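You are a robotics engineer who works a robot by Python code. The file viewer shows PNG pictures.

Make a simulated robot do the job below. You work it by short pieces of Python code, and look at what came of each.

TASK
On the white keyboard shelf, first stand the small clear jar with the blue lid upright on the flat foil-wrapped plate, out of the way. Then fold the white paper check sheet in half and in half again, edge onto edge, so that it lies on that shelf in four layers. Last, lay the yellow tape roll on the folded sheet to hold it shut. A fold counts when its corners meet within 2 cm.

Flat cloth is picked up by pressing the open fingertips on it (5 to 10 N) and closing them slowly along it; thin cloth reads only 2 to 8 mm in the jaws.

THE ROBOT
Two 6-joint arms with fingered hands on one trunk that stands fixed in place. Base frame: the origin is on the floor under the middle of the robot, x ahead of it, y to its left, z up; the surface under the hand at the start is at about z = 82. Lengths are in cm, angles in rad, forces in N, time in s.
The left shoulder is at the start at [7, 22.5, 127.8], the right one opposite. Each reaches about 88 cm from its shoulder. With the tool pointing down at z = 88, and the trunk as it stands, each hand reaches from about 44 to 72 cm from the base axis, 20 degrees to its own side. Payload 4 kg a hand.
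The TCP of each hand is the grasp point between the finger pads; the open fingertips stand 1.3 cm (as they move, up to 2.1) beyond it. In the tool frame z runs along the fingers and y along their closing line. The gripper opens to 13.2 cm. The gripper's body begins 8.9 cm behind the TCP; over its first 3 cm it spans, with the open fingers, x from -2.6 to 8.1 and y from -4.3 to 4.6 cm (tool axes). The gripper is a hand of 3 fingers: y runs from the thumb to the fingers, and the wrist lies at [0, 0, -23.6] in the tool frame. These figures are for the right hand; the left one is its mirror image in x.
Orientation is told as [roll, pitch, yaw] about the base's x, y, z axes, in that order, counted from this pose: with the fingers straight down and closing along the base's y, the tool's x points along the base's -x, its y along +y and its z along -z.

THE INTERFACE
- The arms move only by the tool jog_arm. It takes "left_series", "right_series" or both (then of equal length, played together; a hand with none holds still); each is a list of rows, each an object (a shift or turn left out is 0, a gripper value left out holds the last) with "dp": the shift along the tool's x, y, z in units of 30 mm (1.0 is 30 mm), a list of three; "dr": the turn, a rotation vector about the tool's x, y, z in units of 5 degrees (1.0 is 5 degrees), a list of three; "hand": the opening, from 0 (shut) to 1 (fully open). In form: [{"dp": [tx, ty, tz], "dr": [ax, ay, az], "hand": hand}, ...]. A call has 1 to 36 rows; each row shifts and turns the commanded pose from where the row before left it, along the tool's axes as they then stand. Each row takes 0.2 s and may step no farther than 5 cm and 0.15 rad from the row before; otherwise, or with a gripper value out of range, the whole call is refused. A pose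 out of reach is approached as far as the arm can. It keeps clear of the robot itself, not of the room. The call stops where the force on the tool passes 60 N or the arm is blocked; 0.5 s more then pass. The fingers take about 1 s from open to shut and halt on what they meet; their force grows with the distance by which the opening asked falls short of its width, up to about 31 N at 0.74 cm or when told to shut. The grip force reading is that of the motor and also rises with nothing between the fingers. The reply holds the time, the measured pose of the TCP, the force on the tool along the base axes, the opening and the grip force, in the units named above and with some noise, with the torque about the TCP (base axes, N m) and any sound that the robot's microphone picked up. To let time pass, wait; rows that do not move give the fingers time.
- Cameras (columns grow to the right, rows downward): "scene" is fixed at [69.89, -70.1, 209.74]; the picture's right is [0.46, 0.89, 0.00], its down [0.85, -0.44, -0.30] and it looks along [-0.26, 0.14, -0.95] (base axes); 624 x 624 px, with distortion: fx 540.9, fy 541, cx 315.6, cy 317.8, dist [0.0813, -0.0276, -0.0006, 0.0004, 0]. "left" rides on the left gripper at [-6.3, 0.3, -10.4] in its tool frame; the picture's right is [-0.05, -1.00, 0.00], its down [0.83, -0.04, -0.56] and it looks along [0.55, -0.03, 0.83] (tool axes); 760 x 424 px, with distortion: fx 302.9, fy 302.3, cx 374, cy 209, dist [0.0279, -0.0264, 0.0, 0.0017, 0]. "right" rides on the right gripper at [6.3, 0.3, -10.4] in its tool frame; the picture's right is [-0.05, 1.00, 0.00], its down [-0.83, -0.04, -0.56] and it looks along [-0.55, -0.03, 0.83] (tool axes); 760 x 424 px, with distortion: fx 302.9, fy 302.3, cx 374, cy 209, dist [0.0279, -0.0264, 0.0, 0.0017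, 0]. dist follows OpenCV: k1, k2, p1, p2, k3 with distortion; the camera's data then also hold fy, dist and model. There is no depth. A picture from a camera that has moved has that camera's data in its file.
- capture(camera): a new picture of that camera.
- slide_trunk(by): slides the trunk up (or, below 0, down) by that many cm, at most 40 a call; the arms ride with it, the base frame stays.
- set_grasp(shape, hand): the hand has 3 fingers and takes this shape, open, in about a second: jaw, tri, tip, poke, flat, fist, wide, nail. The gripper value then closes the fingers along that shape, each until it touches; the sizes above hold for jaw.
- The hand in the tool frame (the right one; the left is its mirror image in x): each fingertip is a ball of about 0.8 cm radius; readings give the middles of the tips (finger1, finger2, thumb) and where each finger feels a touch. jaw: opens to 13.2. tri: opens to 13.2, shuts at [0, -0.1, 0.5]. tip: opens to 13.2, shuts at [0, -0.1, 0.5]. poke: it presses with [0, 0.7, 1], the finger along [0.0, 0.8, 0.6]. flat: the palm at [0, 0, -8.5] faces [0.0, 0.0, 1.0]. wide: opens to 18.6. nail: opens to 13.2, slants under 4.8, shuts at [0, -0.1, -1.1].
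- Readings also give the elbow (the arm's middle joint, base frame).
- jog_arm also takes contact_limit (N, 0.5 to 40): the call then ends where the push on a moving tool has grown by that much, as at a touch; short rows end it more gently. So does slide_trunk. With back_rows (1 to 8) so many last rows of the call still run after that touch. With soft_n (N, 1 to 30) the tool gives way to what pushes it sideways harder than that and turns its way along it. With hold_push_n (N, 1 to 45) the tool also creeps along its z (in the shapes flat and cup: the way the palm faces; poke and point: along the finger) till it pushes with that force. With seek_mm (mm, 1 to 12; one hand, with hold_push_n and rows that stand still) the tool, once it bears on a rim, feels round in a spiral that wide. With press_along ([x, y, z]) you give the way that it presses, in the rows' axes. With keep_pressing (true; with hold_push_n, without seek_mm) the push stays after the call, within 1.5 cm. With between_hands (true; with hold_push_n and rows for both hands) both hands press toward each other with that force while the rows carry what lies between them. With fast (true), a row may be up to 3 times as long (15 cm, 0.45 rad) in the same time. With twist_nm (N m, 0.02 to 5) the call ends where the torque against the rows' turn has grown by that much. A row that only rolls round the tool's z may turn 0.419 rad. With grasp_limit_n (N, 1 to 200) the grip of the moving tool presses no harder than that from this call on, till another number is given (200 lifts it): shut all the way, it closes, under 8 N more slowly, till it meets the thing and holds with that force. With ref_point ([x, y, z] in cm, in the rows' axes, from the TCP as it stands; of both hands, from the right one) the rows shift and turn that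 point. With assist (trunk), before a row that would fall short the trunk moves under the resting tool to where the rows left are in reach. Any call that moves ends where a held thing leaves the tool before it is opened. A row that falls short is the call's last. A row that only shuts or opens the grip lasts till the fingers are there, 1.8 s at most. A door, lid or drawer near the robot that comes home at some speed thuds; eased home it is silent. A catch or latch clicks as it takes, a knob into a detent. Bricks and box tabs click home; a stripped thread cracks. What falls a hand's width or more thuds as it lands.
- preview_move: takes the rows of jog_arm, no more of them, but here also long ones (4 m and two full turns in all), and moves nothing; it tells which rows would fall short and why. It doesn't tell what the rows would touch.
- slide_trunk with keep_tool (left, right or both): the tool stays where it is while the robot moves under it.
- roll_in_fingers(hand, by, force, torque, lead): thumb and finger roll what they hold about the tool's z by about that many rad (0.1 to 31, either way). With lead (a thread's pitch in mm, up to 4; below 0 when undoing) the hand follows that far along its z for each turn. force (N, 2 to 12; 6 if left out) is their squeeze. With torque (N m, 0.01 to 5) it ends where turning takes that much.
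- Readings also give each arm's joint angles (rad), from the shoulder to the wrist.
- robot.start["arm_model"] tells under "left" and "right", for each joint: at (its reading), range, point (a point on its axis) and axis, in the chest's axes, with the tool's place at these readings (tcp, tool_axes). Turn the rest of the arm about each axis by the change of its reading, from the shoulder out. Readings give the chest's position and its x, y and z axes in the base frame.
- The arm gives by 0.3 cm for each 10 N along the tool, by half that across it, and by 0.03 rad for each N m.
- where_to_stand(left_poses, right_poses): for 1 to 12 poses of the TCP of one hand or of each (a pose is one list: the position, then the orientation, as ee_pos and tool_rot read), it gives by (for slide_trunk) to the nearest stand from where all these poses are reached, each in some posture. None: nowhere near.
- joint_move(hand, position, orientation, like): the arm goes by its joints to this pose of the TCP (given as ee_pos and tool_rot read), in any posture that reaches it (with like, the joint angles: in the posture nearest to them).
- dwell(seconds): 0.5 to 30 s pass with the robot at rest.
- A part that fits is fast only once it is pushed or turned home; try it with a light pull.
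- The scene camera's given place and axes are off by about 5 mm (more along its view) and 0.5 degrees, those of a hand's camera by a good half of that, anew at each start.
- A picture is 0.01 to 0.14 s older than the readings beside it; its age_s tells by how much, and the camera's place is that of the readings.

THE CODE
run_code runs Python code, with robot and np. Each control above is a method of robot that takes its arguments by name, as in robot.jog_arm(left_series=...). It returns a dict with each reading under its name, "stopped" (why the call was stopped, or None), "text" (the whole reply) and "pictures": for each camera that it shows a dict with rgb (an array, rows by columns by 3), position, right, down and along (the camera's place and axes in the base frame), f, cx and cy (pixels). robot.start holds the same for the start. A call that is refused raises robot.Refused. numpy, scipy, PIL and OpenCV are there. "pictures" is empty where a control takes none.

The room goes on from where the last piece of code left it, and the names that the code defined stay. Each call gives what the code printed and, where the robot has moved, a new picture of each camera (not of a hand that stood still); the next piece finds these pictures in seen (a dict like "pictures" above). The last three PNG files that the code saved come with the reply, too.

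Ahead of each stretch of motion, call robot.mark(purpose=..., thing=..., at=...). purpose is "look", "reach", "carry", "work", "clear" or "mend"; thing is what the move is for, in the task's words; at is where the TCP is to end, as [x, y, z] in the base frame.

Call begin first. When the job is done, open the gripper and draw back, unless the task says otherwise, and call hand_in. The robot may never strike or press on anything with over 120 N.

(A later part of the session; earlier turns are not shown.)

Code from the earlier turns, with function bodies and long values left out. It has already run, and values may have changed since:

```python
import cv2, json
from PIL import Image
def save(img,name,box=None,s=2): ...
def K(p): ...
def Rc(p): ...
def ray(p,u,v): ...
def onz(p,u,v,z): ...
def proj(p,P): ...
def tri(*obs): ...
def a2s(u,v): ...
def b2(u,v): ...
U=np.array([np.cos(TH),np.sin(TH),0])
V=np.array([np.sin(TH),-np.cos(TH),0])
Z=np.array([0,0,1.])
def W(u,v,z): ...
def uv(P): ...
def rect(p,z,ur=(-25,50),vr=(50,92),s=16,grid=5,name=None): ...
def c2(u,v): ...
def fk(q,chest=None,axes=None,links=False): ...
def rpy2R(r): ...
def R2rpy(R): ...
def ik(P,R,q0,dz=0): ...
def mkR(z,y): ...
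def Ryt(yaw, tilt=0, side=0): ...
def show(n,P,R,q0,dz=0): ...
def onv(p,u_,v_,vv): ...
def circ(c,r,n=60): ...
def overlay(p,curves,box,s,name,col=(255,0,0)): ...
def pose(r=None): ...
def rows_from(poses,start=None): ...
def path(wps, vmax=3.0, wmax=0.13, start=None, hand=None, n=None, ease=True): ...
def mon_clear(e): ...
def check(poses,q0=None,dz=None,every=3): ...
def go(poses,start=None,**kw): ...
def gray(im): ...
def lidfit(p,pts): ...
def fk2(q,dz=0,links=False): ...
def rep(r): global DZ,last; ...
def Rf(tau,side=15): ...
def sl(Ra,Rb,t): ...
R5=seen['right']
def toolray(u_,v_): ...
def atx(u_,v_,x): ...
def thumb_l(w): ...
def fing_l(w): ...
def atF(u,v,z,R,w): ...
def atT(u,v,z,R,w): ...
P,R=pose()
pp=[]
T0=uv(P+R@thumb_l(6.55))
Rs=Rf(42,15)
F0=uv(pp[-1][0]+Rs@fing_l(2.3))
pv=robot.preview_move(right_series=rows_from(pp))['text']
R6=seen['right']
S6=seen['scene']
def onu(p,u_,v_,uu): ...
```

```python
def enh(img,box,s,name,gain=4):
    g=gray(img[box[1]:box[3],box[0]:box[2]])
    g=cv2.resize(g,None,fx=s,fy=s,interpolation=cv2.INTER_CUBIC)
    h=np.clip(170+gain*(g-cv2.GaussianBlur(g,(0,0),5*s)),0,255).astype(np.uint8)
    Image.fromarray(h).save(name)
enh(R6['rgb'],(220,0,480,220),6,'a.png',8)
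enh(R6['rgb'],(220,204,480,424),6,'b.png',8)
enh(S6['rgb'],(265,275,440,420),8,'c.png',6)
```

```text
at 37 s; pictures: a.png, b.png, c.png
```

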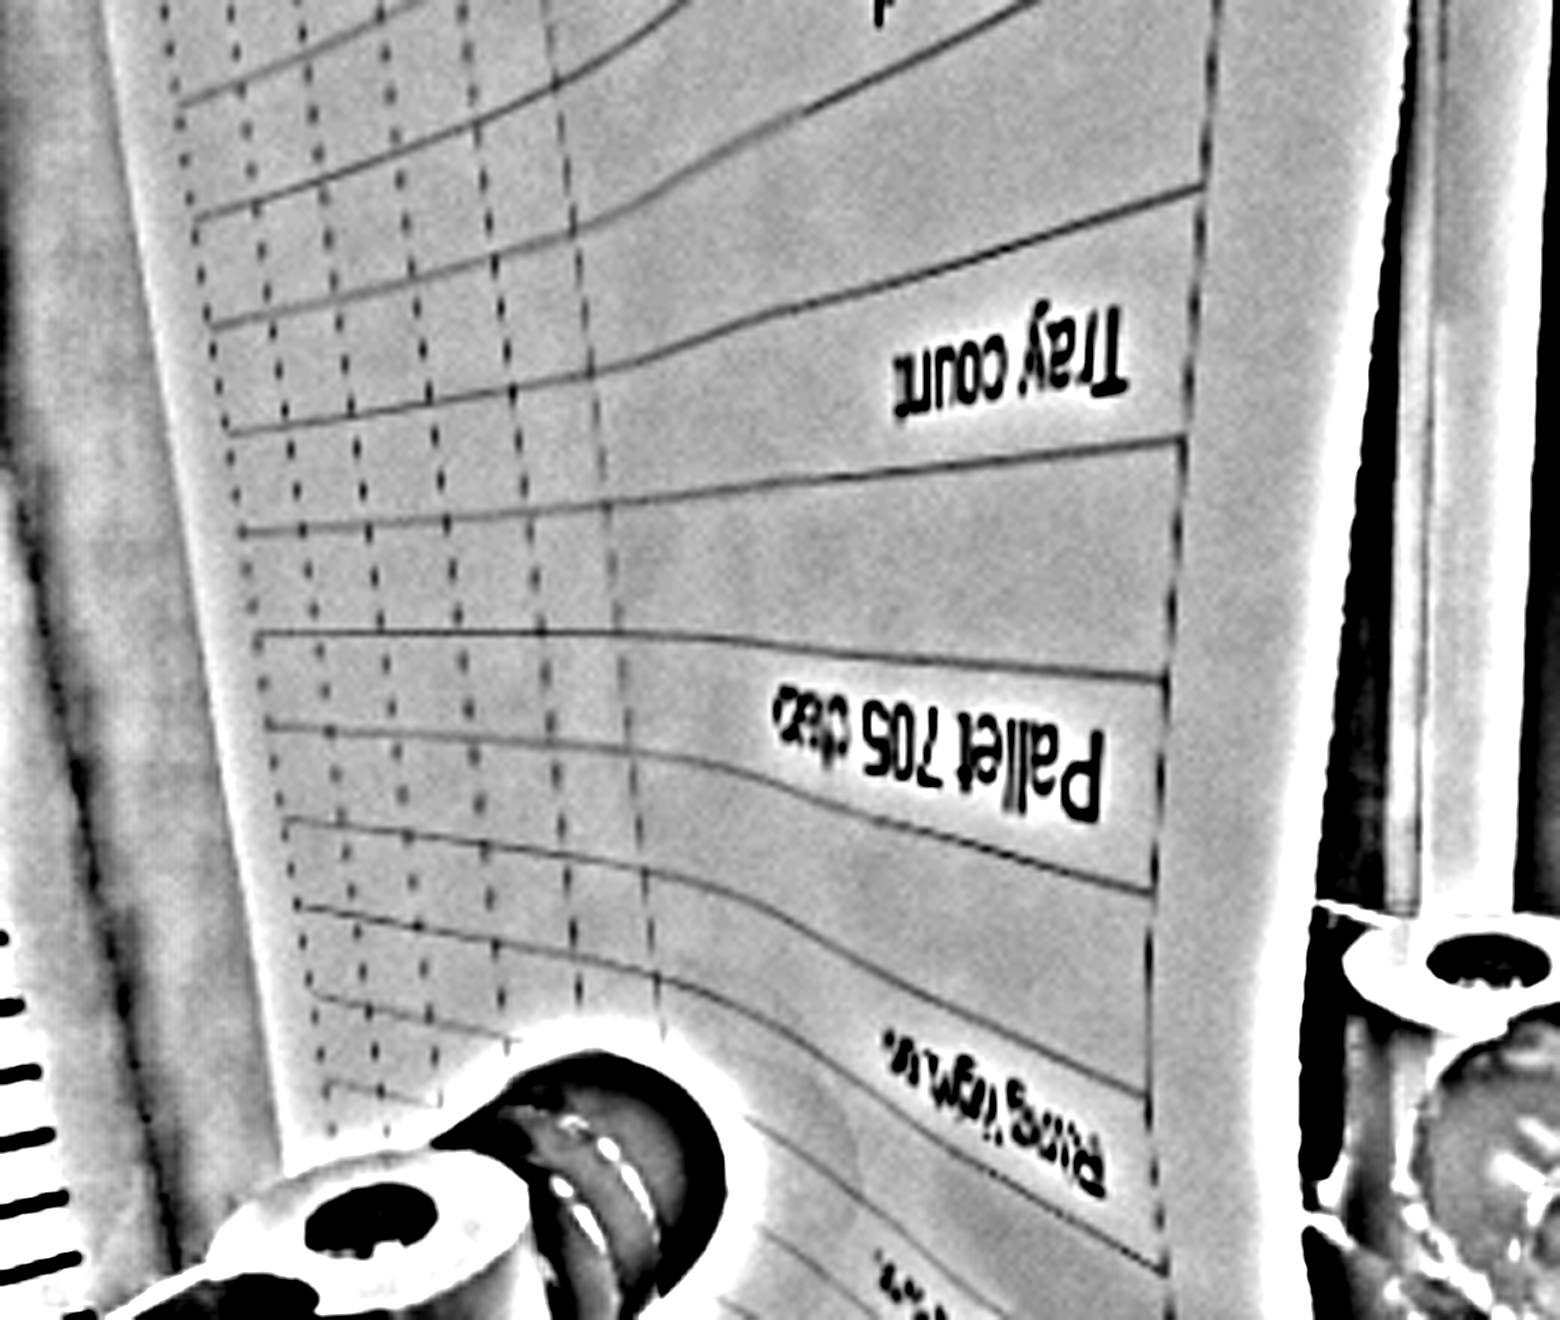

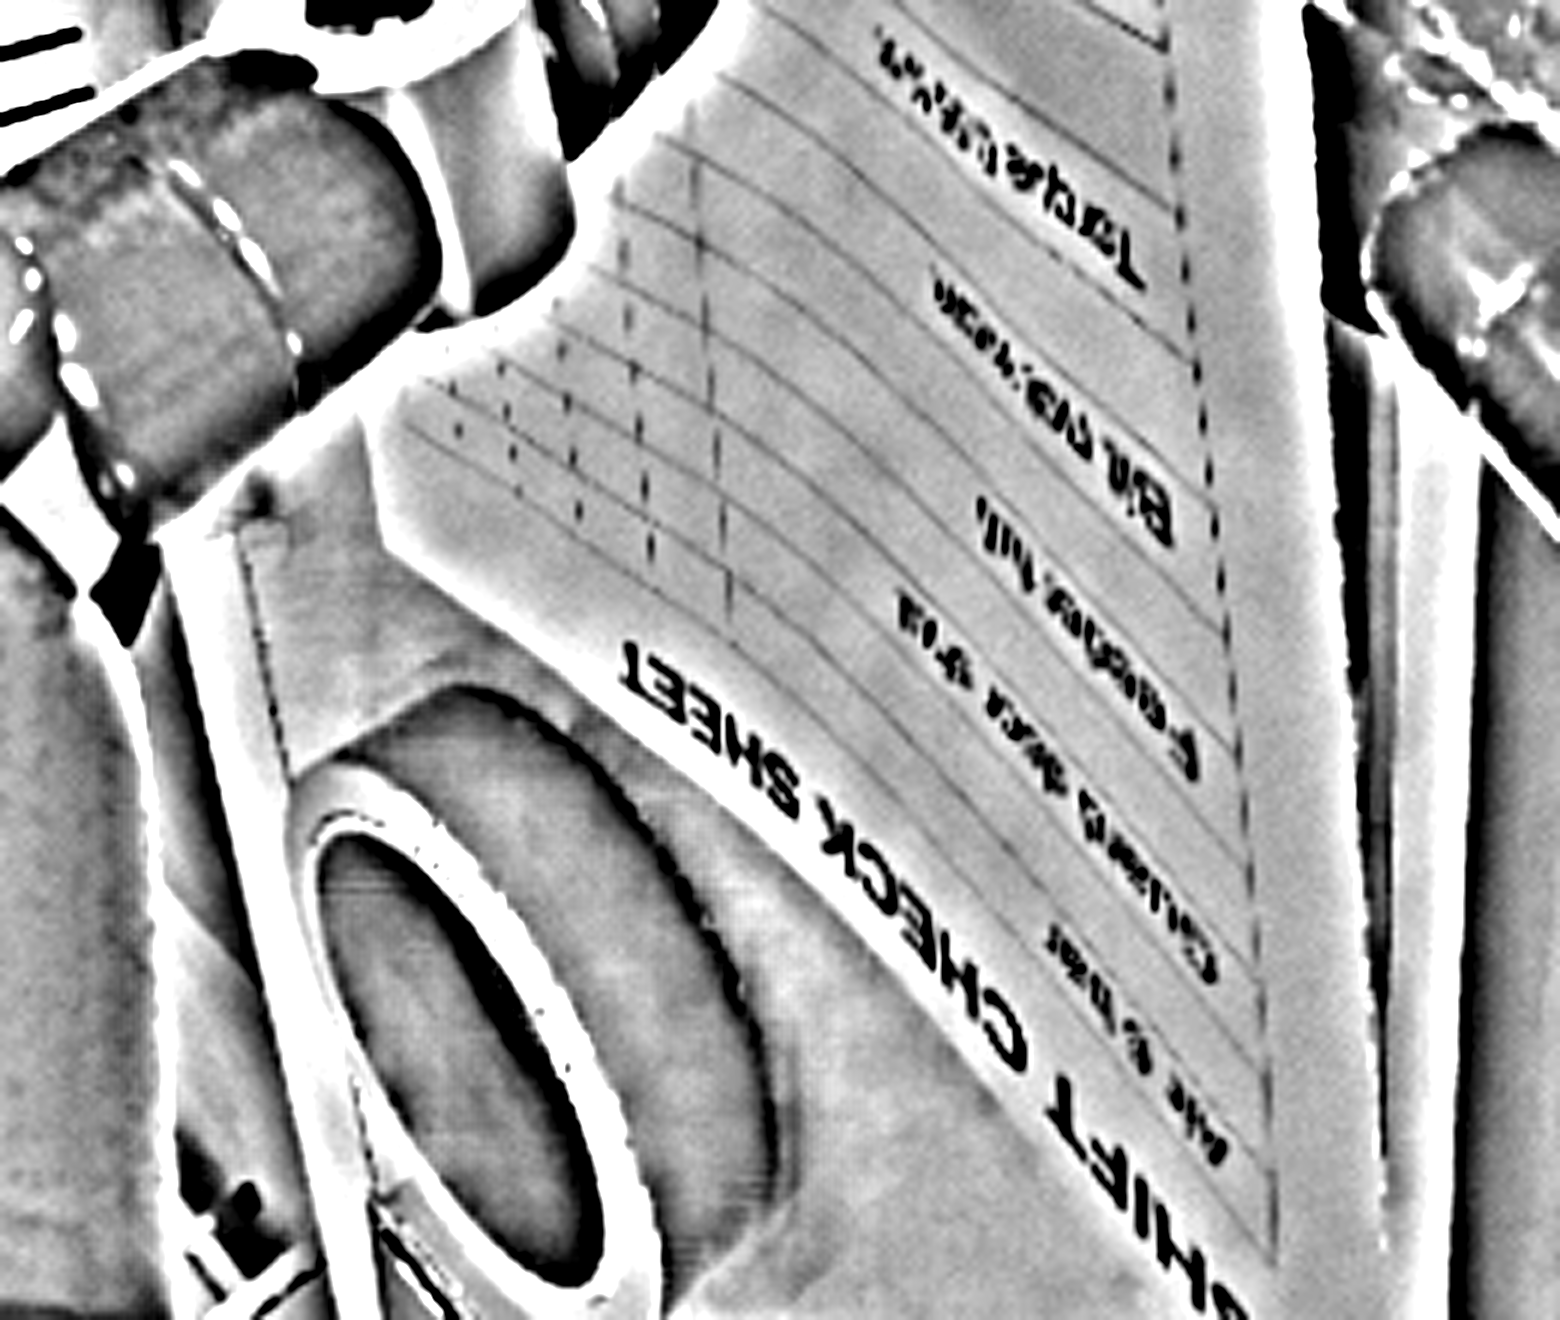

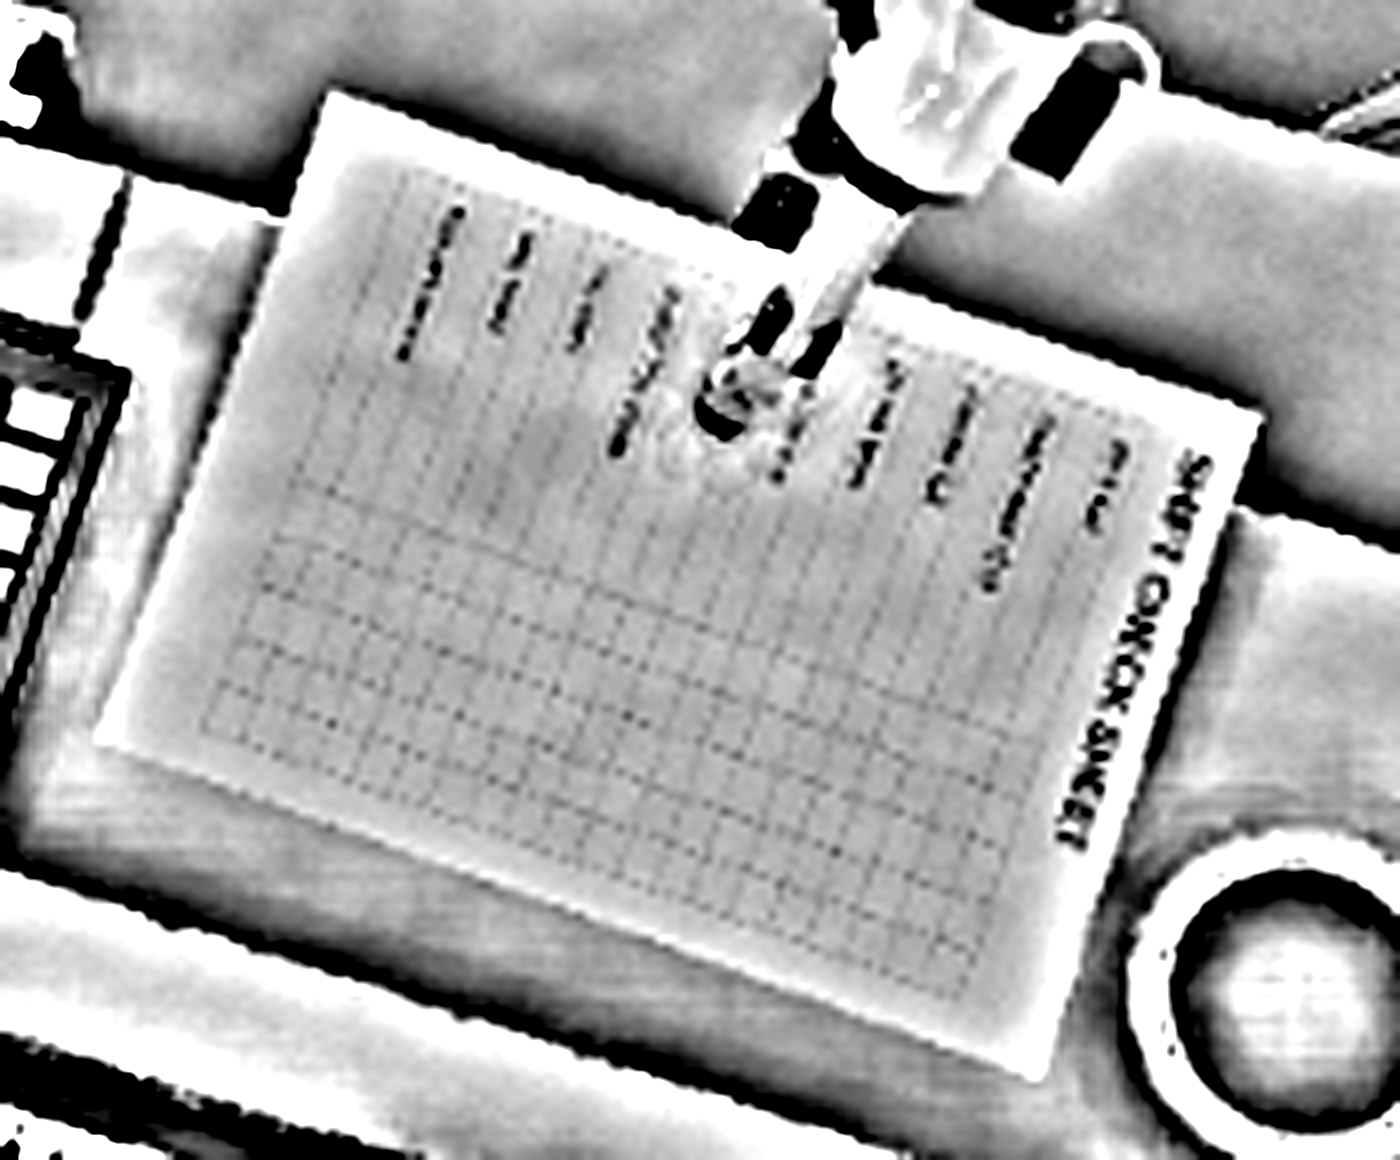

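```python
def prof(p,pts,yaw=2.7):
    A=onz(p,*pts[0],82.08); n=U*np.cos(np.radians(yaw))+V*np.sin(np.radians(yaw)); out=[]
    for q in pts:
        o,d=ray(p,*q); out.append(uv(o+d*((A-o)@n)/(d@n)))
    return np.array(out)
fa=lambda L:[(220+(a+.5)/6-.5,(b+.5)/6-.5) for a,b in L]
fb=lambda L:[(220+(a+.5)/6-.5,204+(b+.5)/6-.5) for a,b in L]
for nm,pts in (('l1',fa([(213,326),(335,296),(495,256),(574,233),(630,210),(690,172),(800,112),(920,55),(1035,0)])),
               ('l2',fa([(230,435),(352,415),(512,391),(590,373),(650,358),(760,320),(900,280),(1050,232),(1203,186)])),
               ('l3',fa([(297,906),(420,927),(573,959),(656,977),(720,998),(800,1045),(900,1117),(1030,1197),(1166,1274)])),
               ('redge',fb([(385,548),(500,625),(620,712),(740,806),(850,905),(1000,1070),(1100,1190),(1200,1318)])),
               ('l4',fb([(405,425),(520,494),(652,585),(731,645),(830,728),(950,860),(1100,1035),(1275,1265)]))):
    Q=prof(R6,pts);print(nm,'u %.1f'%Q[0,0],[(round(a[1],1),round(a[2],1)) for a in Q])
```

```text
l1 u -8.9 [(np.float64(74.8), np.float64(82.1)), (np.float64(71.6), np.float64(82.3)), (np.float64(68.2), np.float64(82.5)), (np.float64(66.6), np.float64(82.7)), (np.float64(65.4), np.float64(83.1)), (np.float64(63.8), np.float64(83.7)), (np.float64(61.8), np.float64(84.5)), (np.float64(60.2), np.float64(85.0)), (np.float64(59.0), np.float64(85.4))]
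l2 u -7.7 [(np.float64(74.8), np.float64(82.1)), (np.float64(71.4), np.float64(82.4)), (np.float64(68.0), np.float64(82.6)), (np.float64(66.2), np.float64(83.1)), (np.float64(64.9), np.float64(83.4)), (np.float64(62.5), np.float64(84.4)), (np.float64(60.4), np.float64(85.0)), (np.float64(58.7), np.float64(85.7)), (np.float64(57.3), np.float64(86.1))]
l3 u -1.7 [(np.float64(75.0), np.float64(82.1)), (np.float64(72.2), np.float64(82.0)), (np.float64(68.9), np.float64(82.1)), (np.float64(67.3), np.float64(82.2)), (np.float64(65.9), np.float64(82.4)), (np.float64(63.7), np.float64(83.4)), (np.float64(61.3), np.float64(84.6)), (np.float64(59.2), np.float64(85.5)), (np.float64(57.6), np.float64(86.2))]
redge u 13.1 [(np.float64(76.8), np.float64(82.1)), (np.float64(73.6), np.float64(82.0)), (np.float64(70.6), np.float64(82.0)), (np.float64(67.8), np.float64(82.1)), (np.float64(65.5), np.float64(82.3)), (np.float64(62.5), np.float64(82.9)), (np.float64(60.7), np.float64(83.3)), (np.float64(59.1), np.float64(83.7))]
l4 u 10.2 [(np.float64(75.4), np.float64(82.1)), (np.float64(72.4), np.float64(82.0)), (np.float64(69.2), np.float64(82.1)), (np.float64(67.5), np.float64(82.2)), (np.float64(65.4), np.float64(82.5)), (np.float64(62.9), np.float64(83.1)), (np.float64(60.2), np.float64(83.8)), (np.float64(57.6), np.float64(84.6))]
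at 37 s; pictures: none, as the robot has not moved
```

```python
def axes(psi):
    p=np.radians(psi); return U*np.cos(p)+V*np.sin(p), V*np.cos(p)-U*np.sin(p)
def Rf(tau,side=15,psi=0):
    Up,Vp=axes(psi);t=np.radians(tau);s=np.radians(side)
    y=-Vp*np.cos(t)-Z*np.sin(t); z0=Vp*np.sin(t)-Z*np.cos(t)
    return mkR(np.cos(s)*z0-np.sin(s)*Up,y)
PSI=2.7;Up,Vp=axes(PSI)
H=W(-2.05,65.9,82.1)
def onflap(th,rad,off=0.9):
    t=np.radians(th); return H+rad*(-Vp*np.cos(t)+Z*np.sin(t))+off*(-Vp*np.sin(t)-Z*np.cos(t))
P,R=pose();Fc=P+R@fing_l(2.3);d=Fc-H;print(uv(Fc),np.hypot(d@Vp,d[2]),np.degrees(np.arctan2(d[2],-d@Vp)),d@Up)
pp=[]
for f in (.08,.25,.45,.65,.83,.95,1):
    Rr=Rf(42,15,PSI*f);w=2.3-1.1*f
    pp.append((onflap(26+21*f,8.1-.3*f)-Rr@fing_l(w),Rr,w/13.2))
check(pp,None,None,2)
robot.mark(purpose="work",thing="white paper check sheet",at=pp[-1][0].tolist())
r=go(pp); print(r['right_fingertips'])
```

```text
[-1.69 58.21 84.84] 8.1712634322907 19.58477195183382 -0.002064547682872392
0 [-1.56 59.38 86.7 ] e0.00 [2.37 0.53 2.41 0.91 1.12 2.68] elb [ -6.  49. 133.] wr [  5.  44. 104.] mon 17.9
2 [-1.6  59.79 87.49] e0.00 [2.41 0.54 2.4  0.95 1.12 2.64] elb [ -6.  49. 134.] wr [  5.  45. 104.] mon 16.9
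4 [-1.64 60.33 88.21] e0.00 [2.44 0.56 2.39 0.98 1.12 2.6 ] elb [ -7.  49. 134.] wr [  5.  45. 105.] mon 16.0
6 [-1.66 60.6  88.5 ] e0.00 [2.45 0.56 2.38 1.   1.12 2.58] elb [ -7.  49. 135.] wr [  5.  46. 105.] mon 15.7
rows 7 max err 0.00 max joint step 0.02 monitor 15.7
t 38.3 stop None | tcp [-1.62 60.62 88.41] rpy [-0.756, 0.193, 0.564] F [-0.21 -0.64 -0.5 ] w 1.25 gf 0.0 dz -11.8
   q [2.445, 0.564, 0.0, 2.381, 0.99, 1.127, 2.583] elb [ -9.18  46.8  135.02] tips [[-2.82, 59.61, 87.33], [-0.54, 60.18, 86.78], [-1.73, 62.0, 89.09]]
   > right joints allow a turn about the tool's z of: [0.349, -5.585]
[[1.16, 1.44, 0.47], [-1.25, 1.46, 0.57], [-0.06, -1.48, 0.43]]
at 38 s; pictures: scene, right
```

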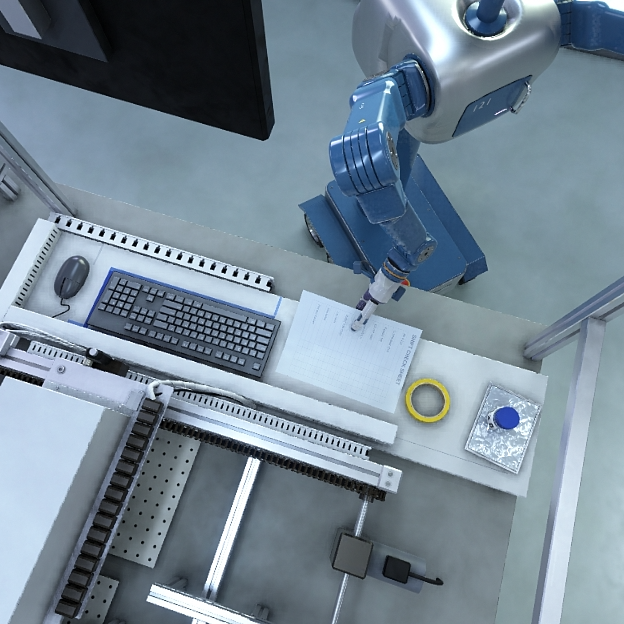

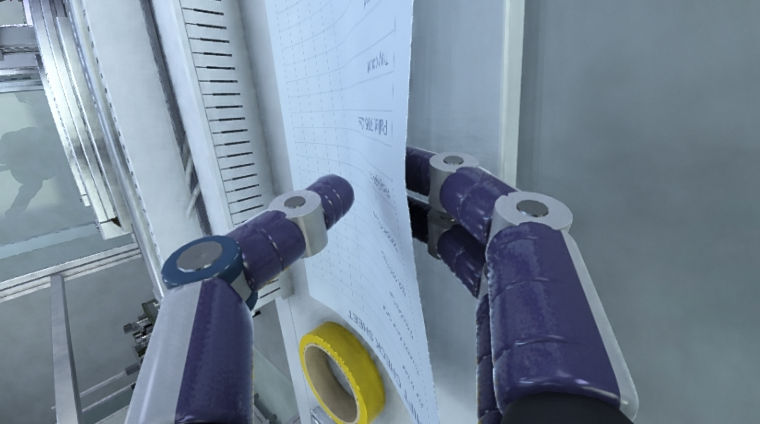

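```python
R7=seen['right'];S7=seen['scene']
rect(S7,82,ur=(-25,30),vr=(48,86),s=24,name='a.png')
enh(R7['rgb'],(240,0,460,220),6,'b.png',8)
enh(R7['rgb'],(240,204,460,424),6,'c.png',8)
```

```text
at 38 s; pictures: a.png, b.png, c.png
```

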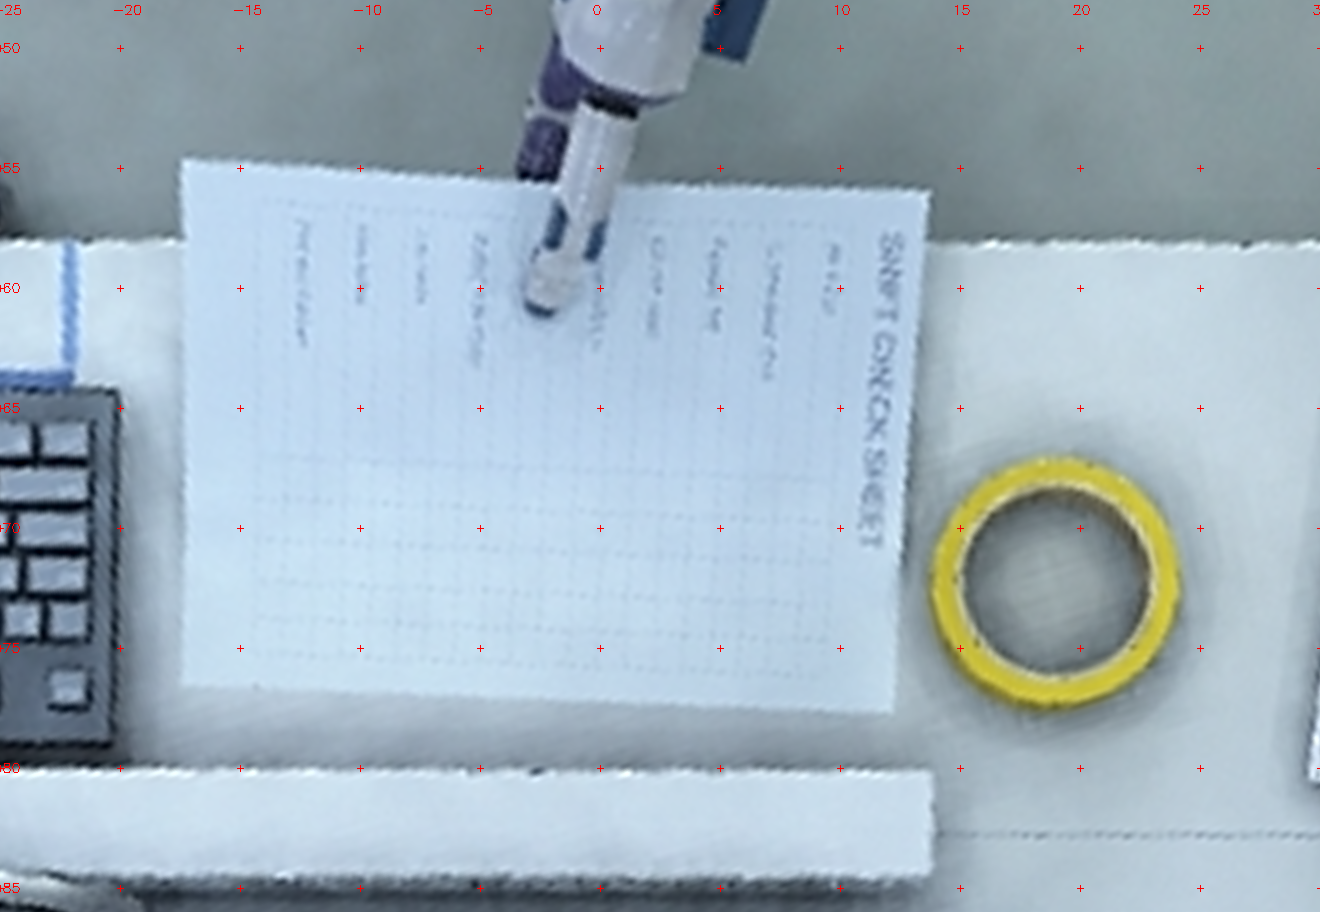

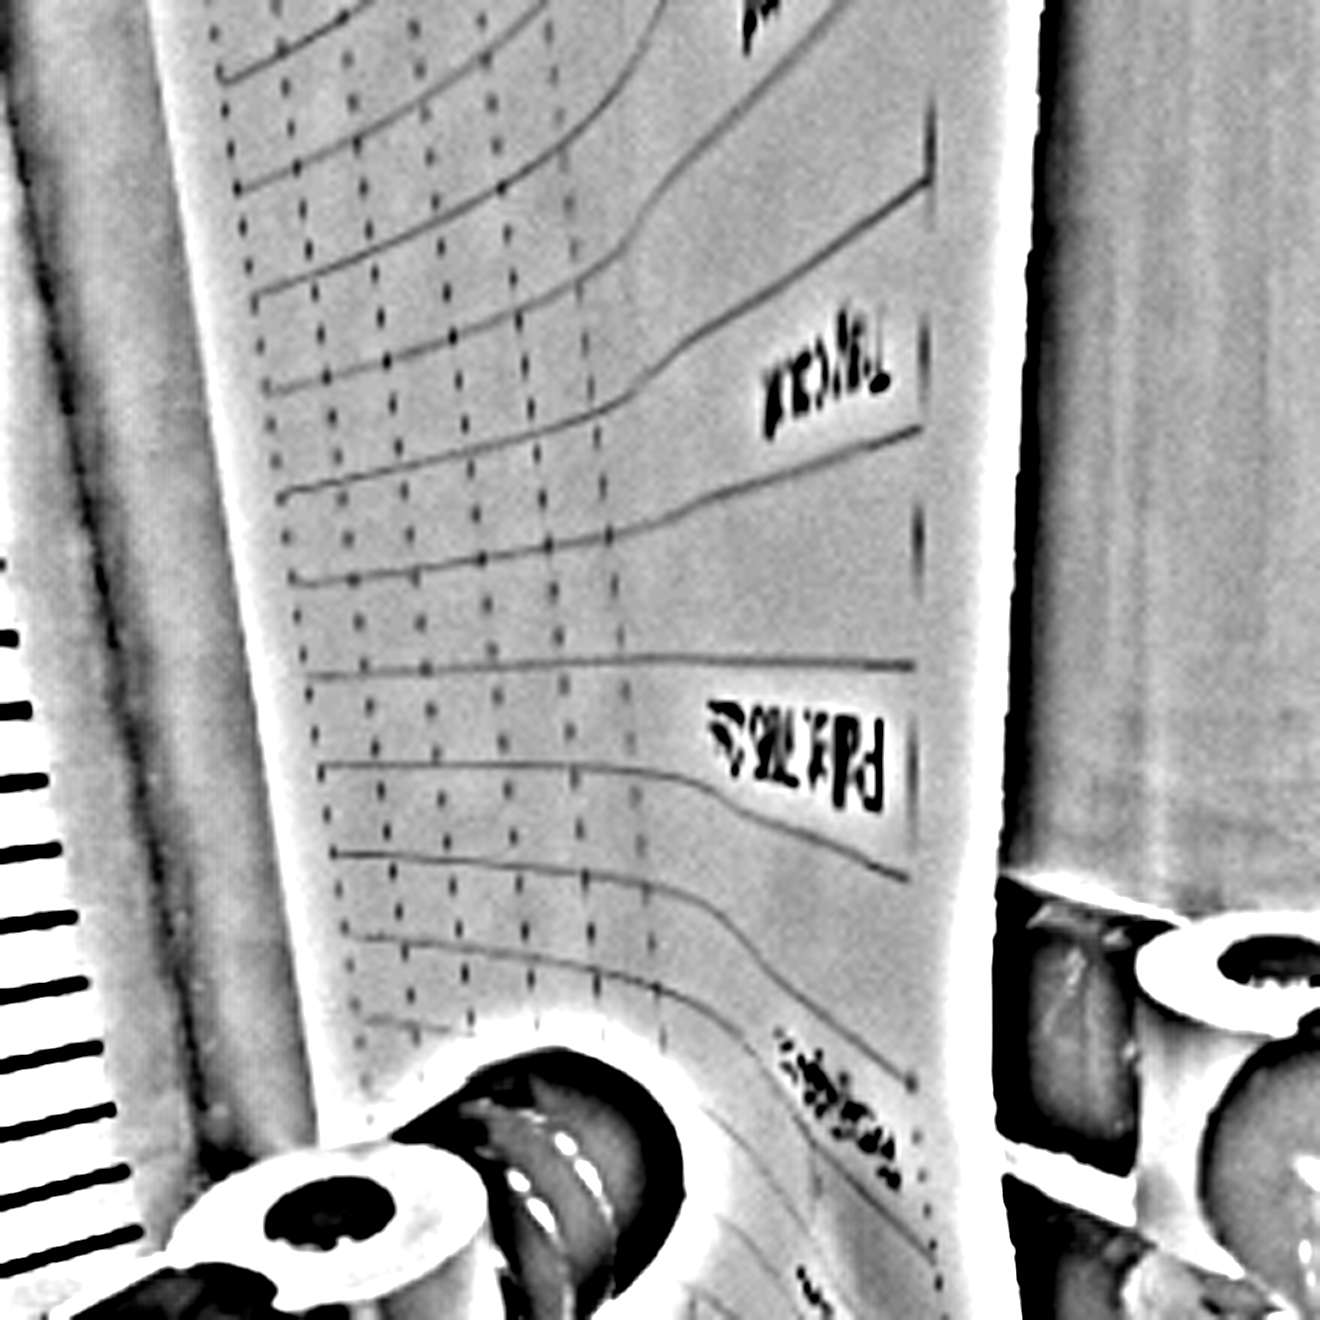

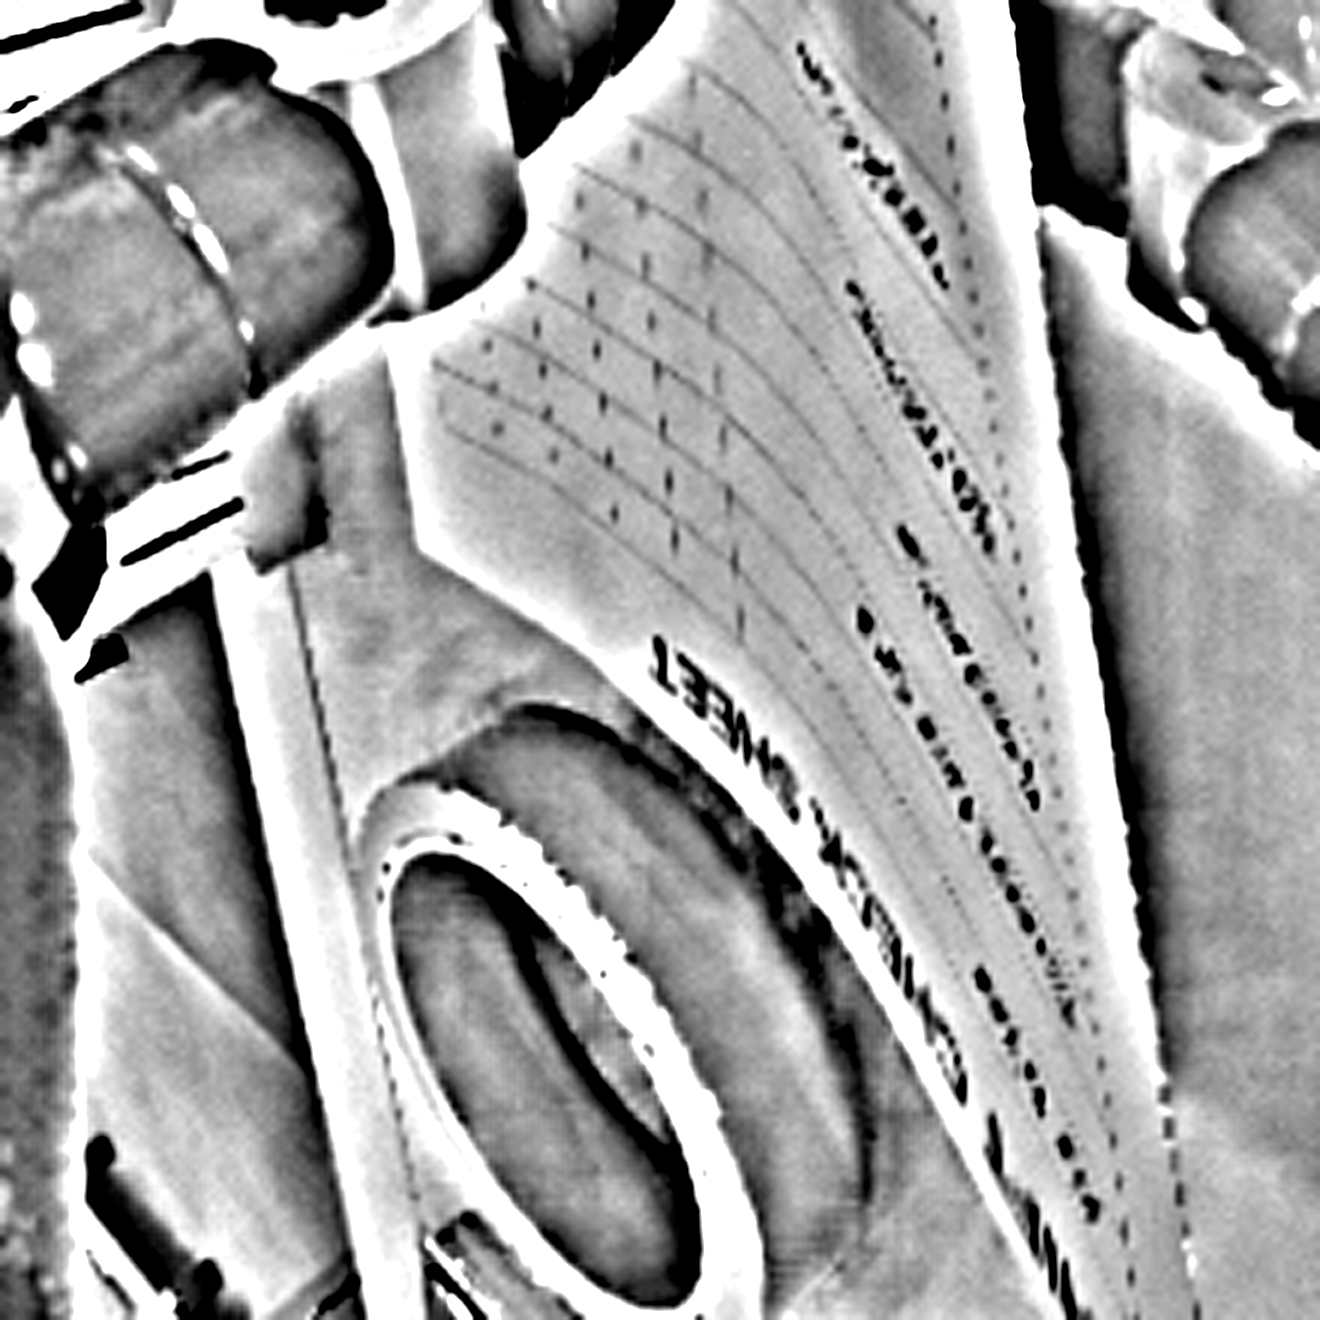

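```python
fa=lambda L:[(240+(a+.5)/6-.5,(b+.5)/6-.5) for a,b in L]
fb=lambda L:[(240+(a+.5)/6-.5,204+(b+.5)/6-.5) for a,b in L]
for nm,pts in (('l0',fa([(257,296),(315,278),(372,256),(435,225),(501,188),(563,147),(610,100),(645,45),(665,0)])),
               ('l1',fa([(268,393),(327,379),(387,360),(453,336),(518,313),(579,286),(625,245),(650,205),(700,148),(770,75),(840,0)])),
               ('l3',fa([(346,934),(404,944),(463,953),(530,962),(596,973),(657,988),(710,1010),(750,1048),(820,1145),(935,1258)])),
               ('redge',fb([(420,548),(510,605),(595,665),(700,760),(790,855),(900,1020),(1000,1205),(1060,1318)]))):
    Q=prof(R7,pts,2.2);print(nm,'u %.1f'%Q[0,0],Q[:,1:].round(1).tolist())
```

```text
l0 u -10.2 [[75.4, 82.1], [74.1, 82.1], [72.6, 82.2], [70.9, 82.5], [69.2, 82.9], [67.6, 83.4], [66.2, 84.1], [64.8, 84.9], [63.9, 85.5]]
l1 u -9.0 [[75.5, 82.1], [74.1, 82.1], [72.6, 82.2], [70.8, 82.5], [69.3, 82.8], [67.9, 83.2], [66.2, 84.0], [64.9, 84.9], [63.4, 85.8], [61.8, 86.6], [60.6, 87.3]]
l3 u -1.9 [[75.6, 82.1], [73.9, 82.3], [72.4, 82.4], [70.9, 82.5], [69.5, 82.6], [68.0, 83.0], [66.5, 83.6], [64.7, 84.8], [61.7, 87.1], [59.3, 88.6]]
redge u 12.6 [[77.4, 82.1], [74.8, 82.1], [72.5, 82.2], [69.7, 82.6], [67.5, 83.1], [64.7, 84.2], [62.3, 85.3], [61.1, 85.9]]
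at 38 s; pictures: none, as the robot has not moved
```

```python
from scipy.optimize import minimize
def elastica(L,d,h,th=None,Lg=6.,N=24,x0=None,tab=2.9):
    ds=L/N
    def xy(a): return np.cumsum(np.cos(a))*ds,np.cumsum(np.sin(a))*ds
    def E(a):
        x,z=xy(a); e=(np.diff(a)**2).sum()/ds/2+(z.sum()*ds+tab*(z[-1]+tab/2*np.sin(a[-1])))/Lg**3
        if th is not None: e+=(np.radians(th)-a[-1])**2/ds
        return e*10
    cons=[{'type':'eq','fun':lambda a:np.array([xy(a)[0][-1]-d,xy(a)[1][-1]-h])},{'type':'ineq','fun':lambda a:xy(a)[1][:-1]}]
    s=minimize(E,np.linspace(0,1,N)**2*1.0 if x0 is None else x0,constraints=cons,method='SLSQP',options={'maxiter':400,'ftol':1e-10})
    return s.x,xy(s.x),s.fun/10
import itertools
img=np.full((600,900,3),255,np.uint8)
a=None
for d,h in [(16.3,5.8),(14.5,7.2),(12.5,8.3),(10.5,9),(8.5,9.2),(6.5,8.8),(5.5,7.5),(5,6),(5,4),(5,2),(5,.5)]:
    a,(x,z),e=elastica(18.1,d,h,x0=a)
    _,_,e1=elastica(18.1,d+.1,h,x0=a);_,_,e2=elastica(18.1,d,h+.1,x0=a)
    F=np.array([e1-e,e2-e])/.1; t=np.array([np.cos(a[-1]),np.sin(a[-1])]); n=np.array([-t[1],t[0]])
    print((d,h),'theta %.0f'%np.degrees(a[-1]),'kmax %.2f at s=%.1f'%(np.diff(a).max()/(18.1/24),(np.diff(a).argmax()+1)*18.1/24),'mu needed %.2f'%(F@t/(F@n)),'Fn %.3f'%(F@n),'apex %.1f top %.1f'%(x.max(),z.max()))
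    cv2.polylines(img,[np.stack([850-np.r_[0,x]*40,550-np.r_[0,z]*40],1).astype(np.int32)],False,(0,0,0),1)
Image.fromarray(img).save('a.png')
```

```text
(16.3, 5.8) theta 45 kmax 0.08 at s=9.8 mu needed 1.66 Fn 0.031 apex 16.3 top 5.8
(14.5, 7.2) theta 70 kmax 0.15 at s=10.6 mu needed 0.59 Fn 0.036 apex 14.5 top 7.2
(12.5, 8.3) theta 89 kmax 0.19 at s=10.6 mu needed 0.60 Fn 0.034 apex 12.5 top 8.3
(10.5, 9) theta 106 kmax 0.22 at s=10.6 mu needed 0.80 Fn 0.029 apex 11.2 top 9.0
(8.5, 9.2) theta 122 kmax 0.25 at s=10.6 mu needed 0.95 Fn 0.024 apex 10.4 top 9.2
(6.5, 8.8) theta 140 kmax 0.29 at s=9.8 mu needed 0.96 Fn 0.022 apex 9.8 top 8.8
(5.5, 7.5) theta 158 kmax 0.35 at s=10.6 mu needed 0.53 Fn 0.029 apex 9.9 top 7.5
(5, 6) theta 176 kmax 0.41 at s=11.3 mu needed 0.31 Fn 0.040 apex 10.0 top 6.0
(5, 4) theta 199 kmax 0.50 at s=11.3 mu needed 0.27 Fn 0.062 apex 10.3 top 4.6
(5, 2) theta 225 kmax 0.59 at s=12.1 mu needed 0.39 Fn 0.080 apex 10.2 top 3.9
(5, 0.5) theta 246 kmax 0.64 at s=11.3 mu needed 0.54 Fn 0.085 apex 9.8 top 3.6
at 38 s; pictures: a.png
```

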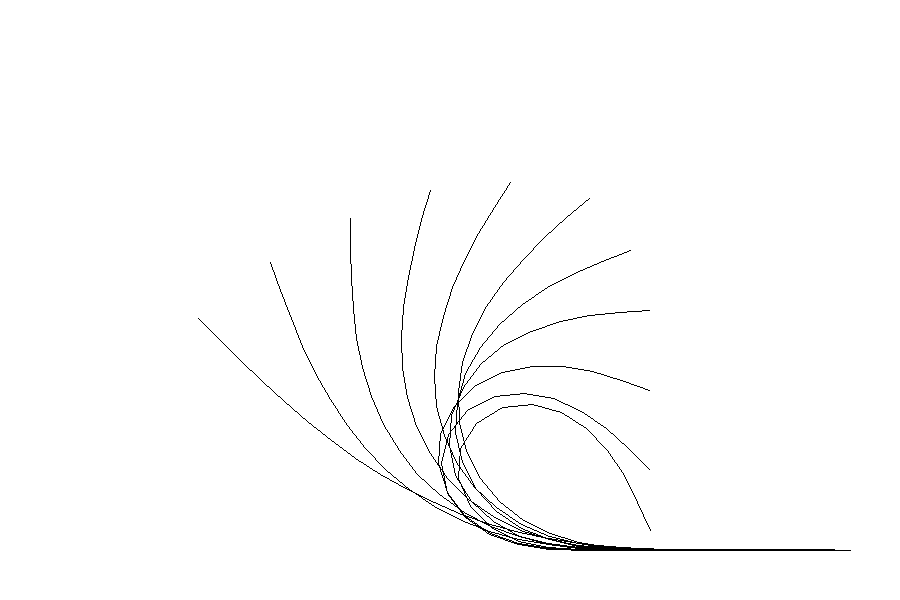

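```python
VW=80.9; ZS=82.1
def atP(u,d,h,R,w=None): return (W(u,VW-d,ZS+h)-.5*R[:,2],R)+(() if w is None else (w/13.2,))
wps=[atP(-1.7,18.2,5.9,Rf(41,15,.8)),atP(-1.7,16.2,6.1,Rf(37,15,-.3)),atP(-1.7,14,6.9,Rf(19,15,-.3)),atP(-1.7,11.5,7.5,Rf(4,15,-.3)),atP(-1.7,9.3,7.5,Rf(-5,15,-.3))]
pp=path(wps,vmax=.9,wmax=.07)
check(pp,None,None,3)
pv=robot.preview_move(right_series=rows_from(pp))['text'];print(pv)
robot.mark(purpose="work",thing="white paper check sheet",at=pp[-1][0].tolist())
if pv.startswith('every row'):
    r=rep(robot.jog_arm(right_series=[{'hand':0.0}],grasp_limit_n=8)); print(r['right_fingertips'])
    r=go(pp); print(r['right_fingertips'])
```

```text
0 [-1.61 60.91 88.39] e0.00 [2.45 0.58 2.37 0.98 1.13 2.57] elb [ -8.  49. 134.] wr [  5.  46. 105.] mon 15.4
3 [-1.57 63.33 88.42] e0.00 [2.5  0.72 2.3  0.99 1.12 2.35] elb [-12.  50. 133.] wr [  5.  49. 106.] mon 11.5
6 [-1.57 65.4  88.89] e0.00 [2.59 0.83 2.17 1.21 1.04 1.97] elb [-16.  49. 133.] wr [  4.  54. 109.] mon 8.0
9 [-1.57 66.91 89.51] e0.00 [2.61 0.83 1.98 1.58 0.98 1.55] elb [-16.  49. 133.] wr [  5.  60. 111.] mon 7.7
12 [-1.57 68.99 90.06] e0.00 [2.52 0.77 1.71 2.   1.   1.1 ] elb [-14.  50. 133.] wr [  5.  67. 113.] mon 10.2
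15 [-1.57 71.35 90.08] e0.00 [2.36 0.7  1.42 2.34 1.11 0.75] elb [-10.  51. 131.] wr [  5.  73. 113.] mon 14.2
16 [-1.57 71.64 90.08] e0.00 [2.34 0.69 1.38 2.38 1.13 0.71] elb [-10.  51. 131.] wr [  5.  74. 113.] mon 14.7
rows 17 max err 0.00 max joint step 0.15 monitor 7.5
every row is in reach
right fingertips at the last pose, as now bent (base frame): [[47.6, -51.7, 90.0], [49.2, -50.0, 89.4], [50.5, -52.9, 89.6]]
t 39.5 stop None | tcp [-1.61 60.61 88.41] rpy [-0.756, 0.195, 0.564] F [0.14 0.85 0.2 ] w 0.0 gf 7.1 dz -11.8
   q [2.445, 0.564, 0.0, 2.381, 0.99, 1.127, 2.583] elb [ -9.09  47.11 135.11] tips [[-3.01, 60.35, 87.81], [-0.65, 61.0, 87.51], [-1.78, 61.46, 88.54]]
   > right_mean force: [0.14, 0.07, 0.04]
   > right joints allow a turn about the tool's z of: [0.349, -5.585]
[[1.28, 0.55, 0.67], [-1.17, 0.35, 0.62], [0.01, -0.72, 0.5]]
t 43.8 stop None | tcp [-1.68 71.66 90.14] rpy [0.097, 0.255, 0.813] F [-0.42 -0.57  1.  ] w 0.0 gf 7.8 dz -11.8
   q [2.34, 0.7, 0.0, 1.374, 2.381, 1.141, 0.698] elb [-11.58  49.36 131.03] tips [[-3.01, 71.23, 89.97], [-0.67, 71.27, 89.22], [-1.82, 72.33, 89.59]]
   > right joints allow a turn about the tool's z of: [2.269, -3.665]
[[1.23, 0.41, 0.54], [-1.22, 0.3, 0.66], [0.01, -0.72, 0.5]]
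at 44 s; pictures: scene, right
```

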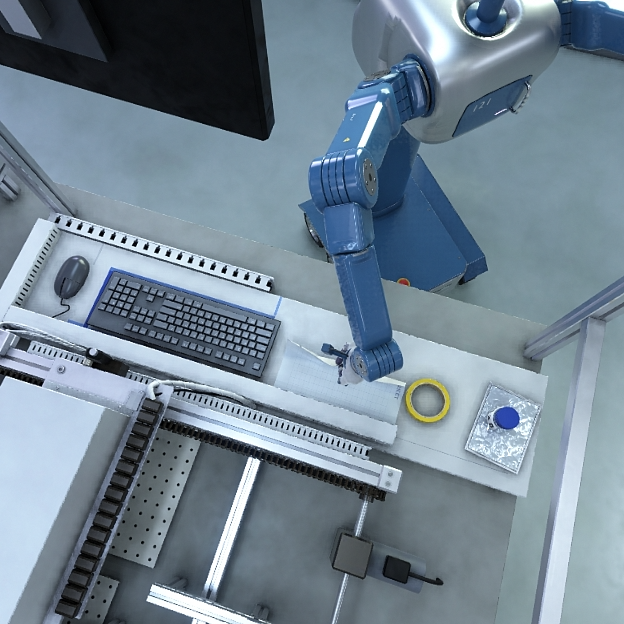

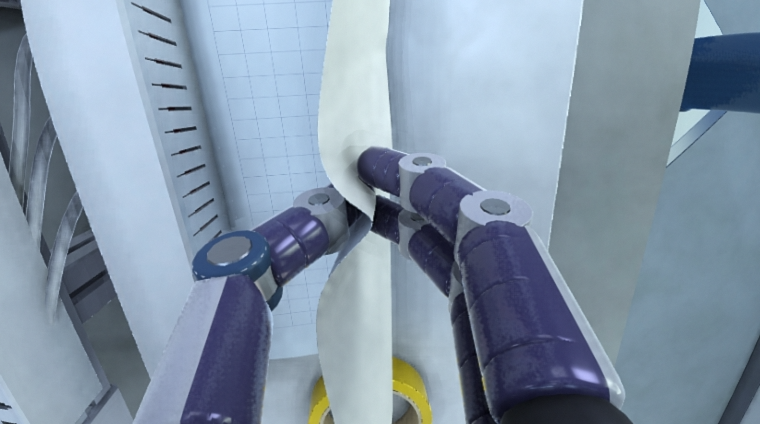

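```python
R8=seen['right'];S8=seen['scene']
rect(S8,82,ur=(-25,30),vr=(52,90),s=24,name='a.png')
save(R8['rgb'],'b.png',(140,0,560,424),3)
rect(R8,82.05,ur=(-20,20),vr=(55,88),s=30,name='c.png');
```

```text
at 44 s; pictures: a.png, b.png, c.png
```

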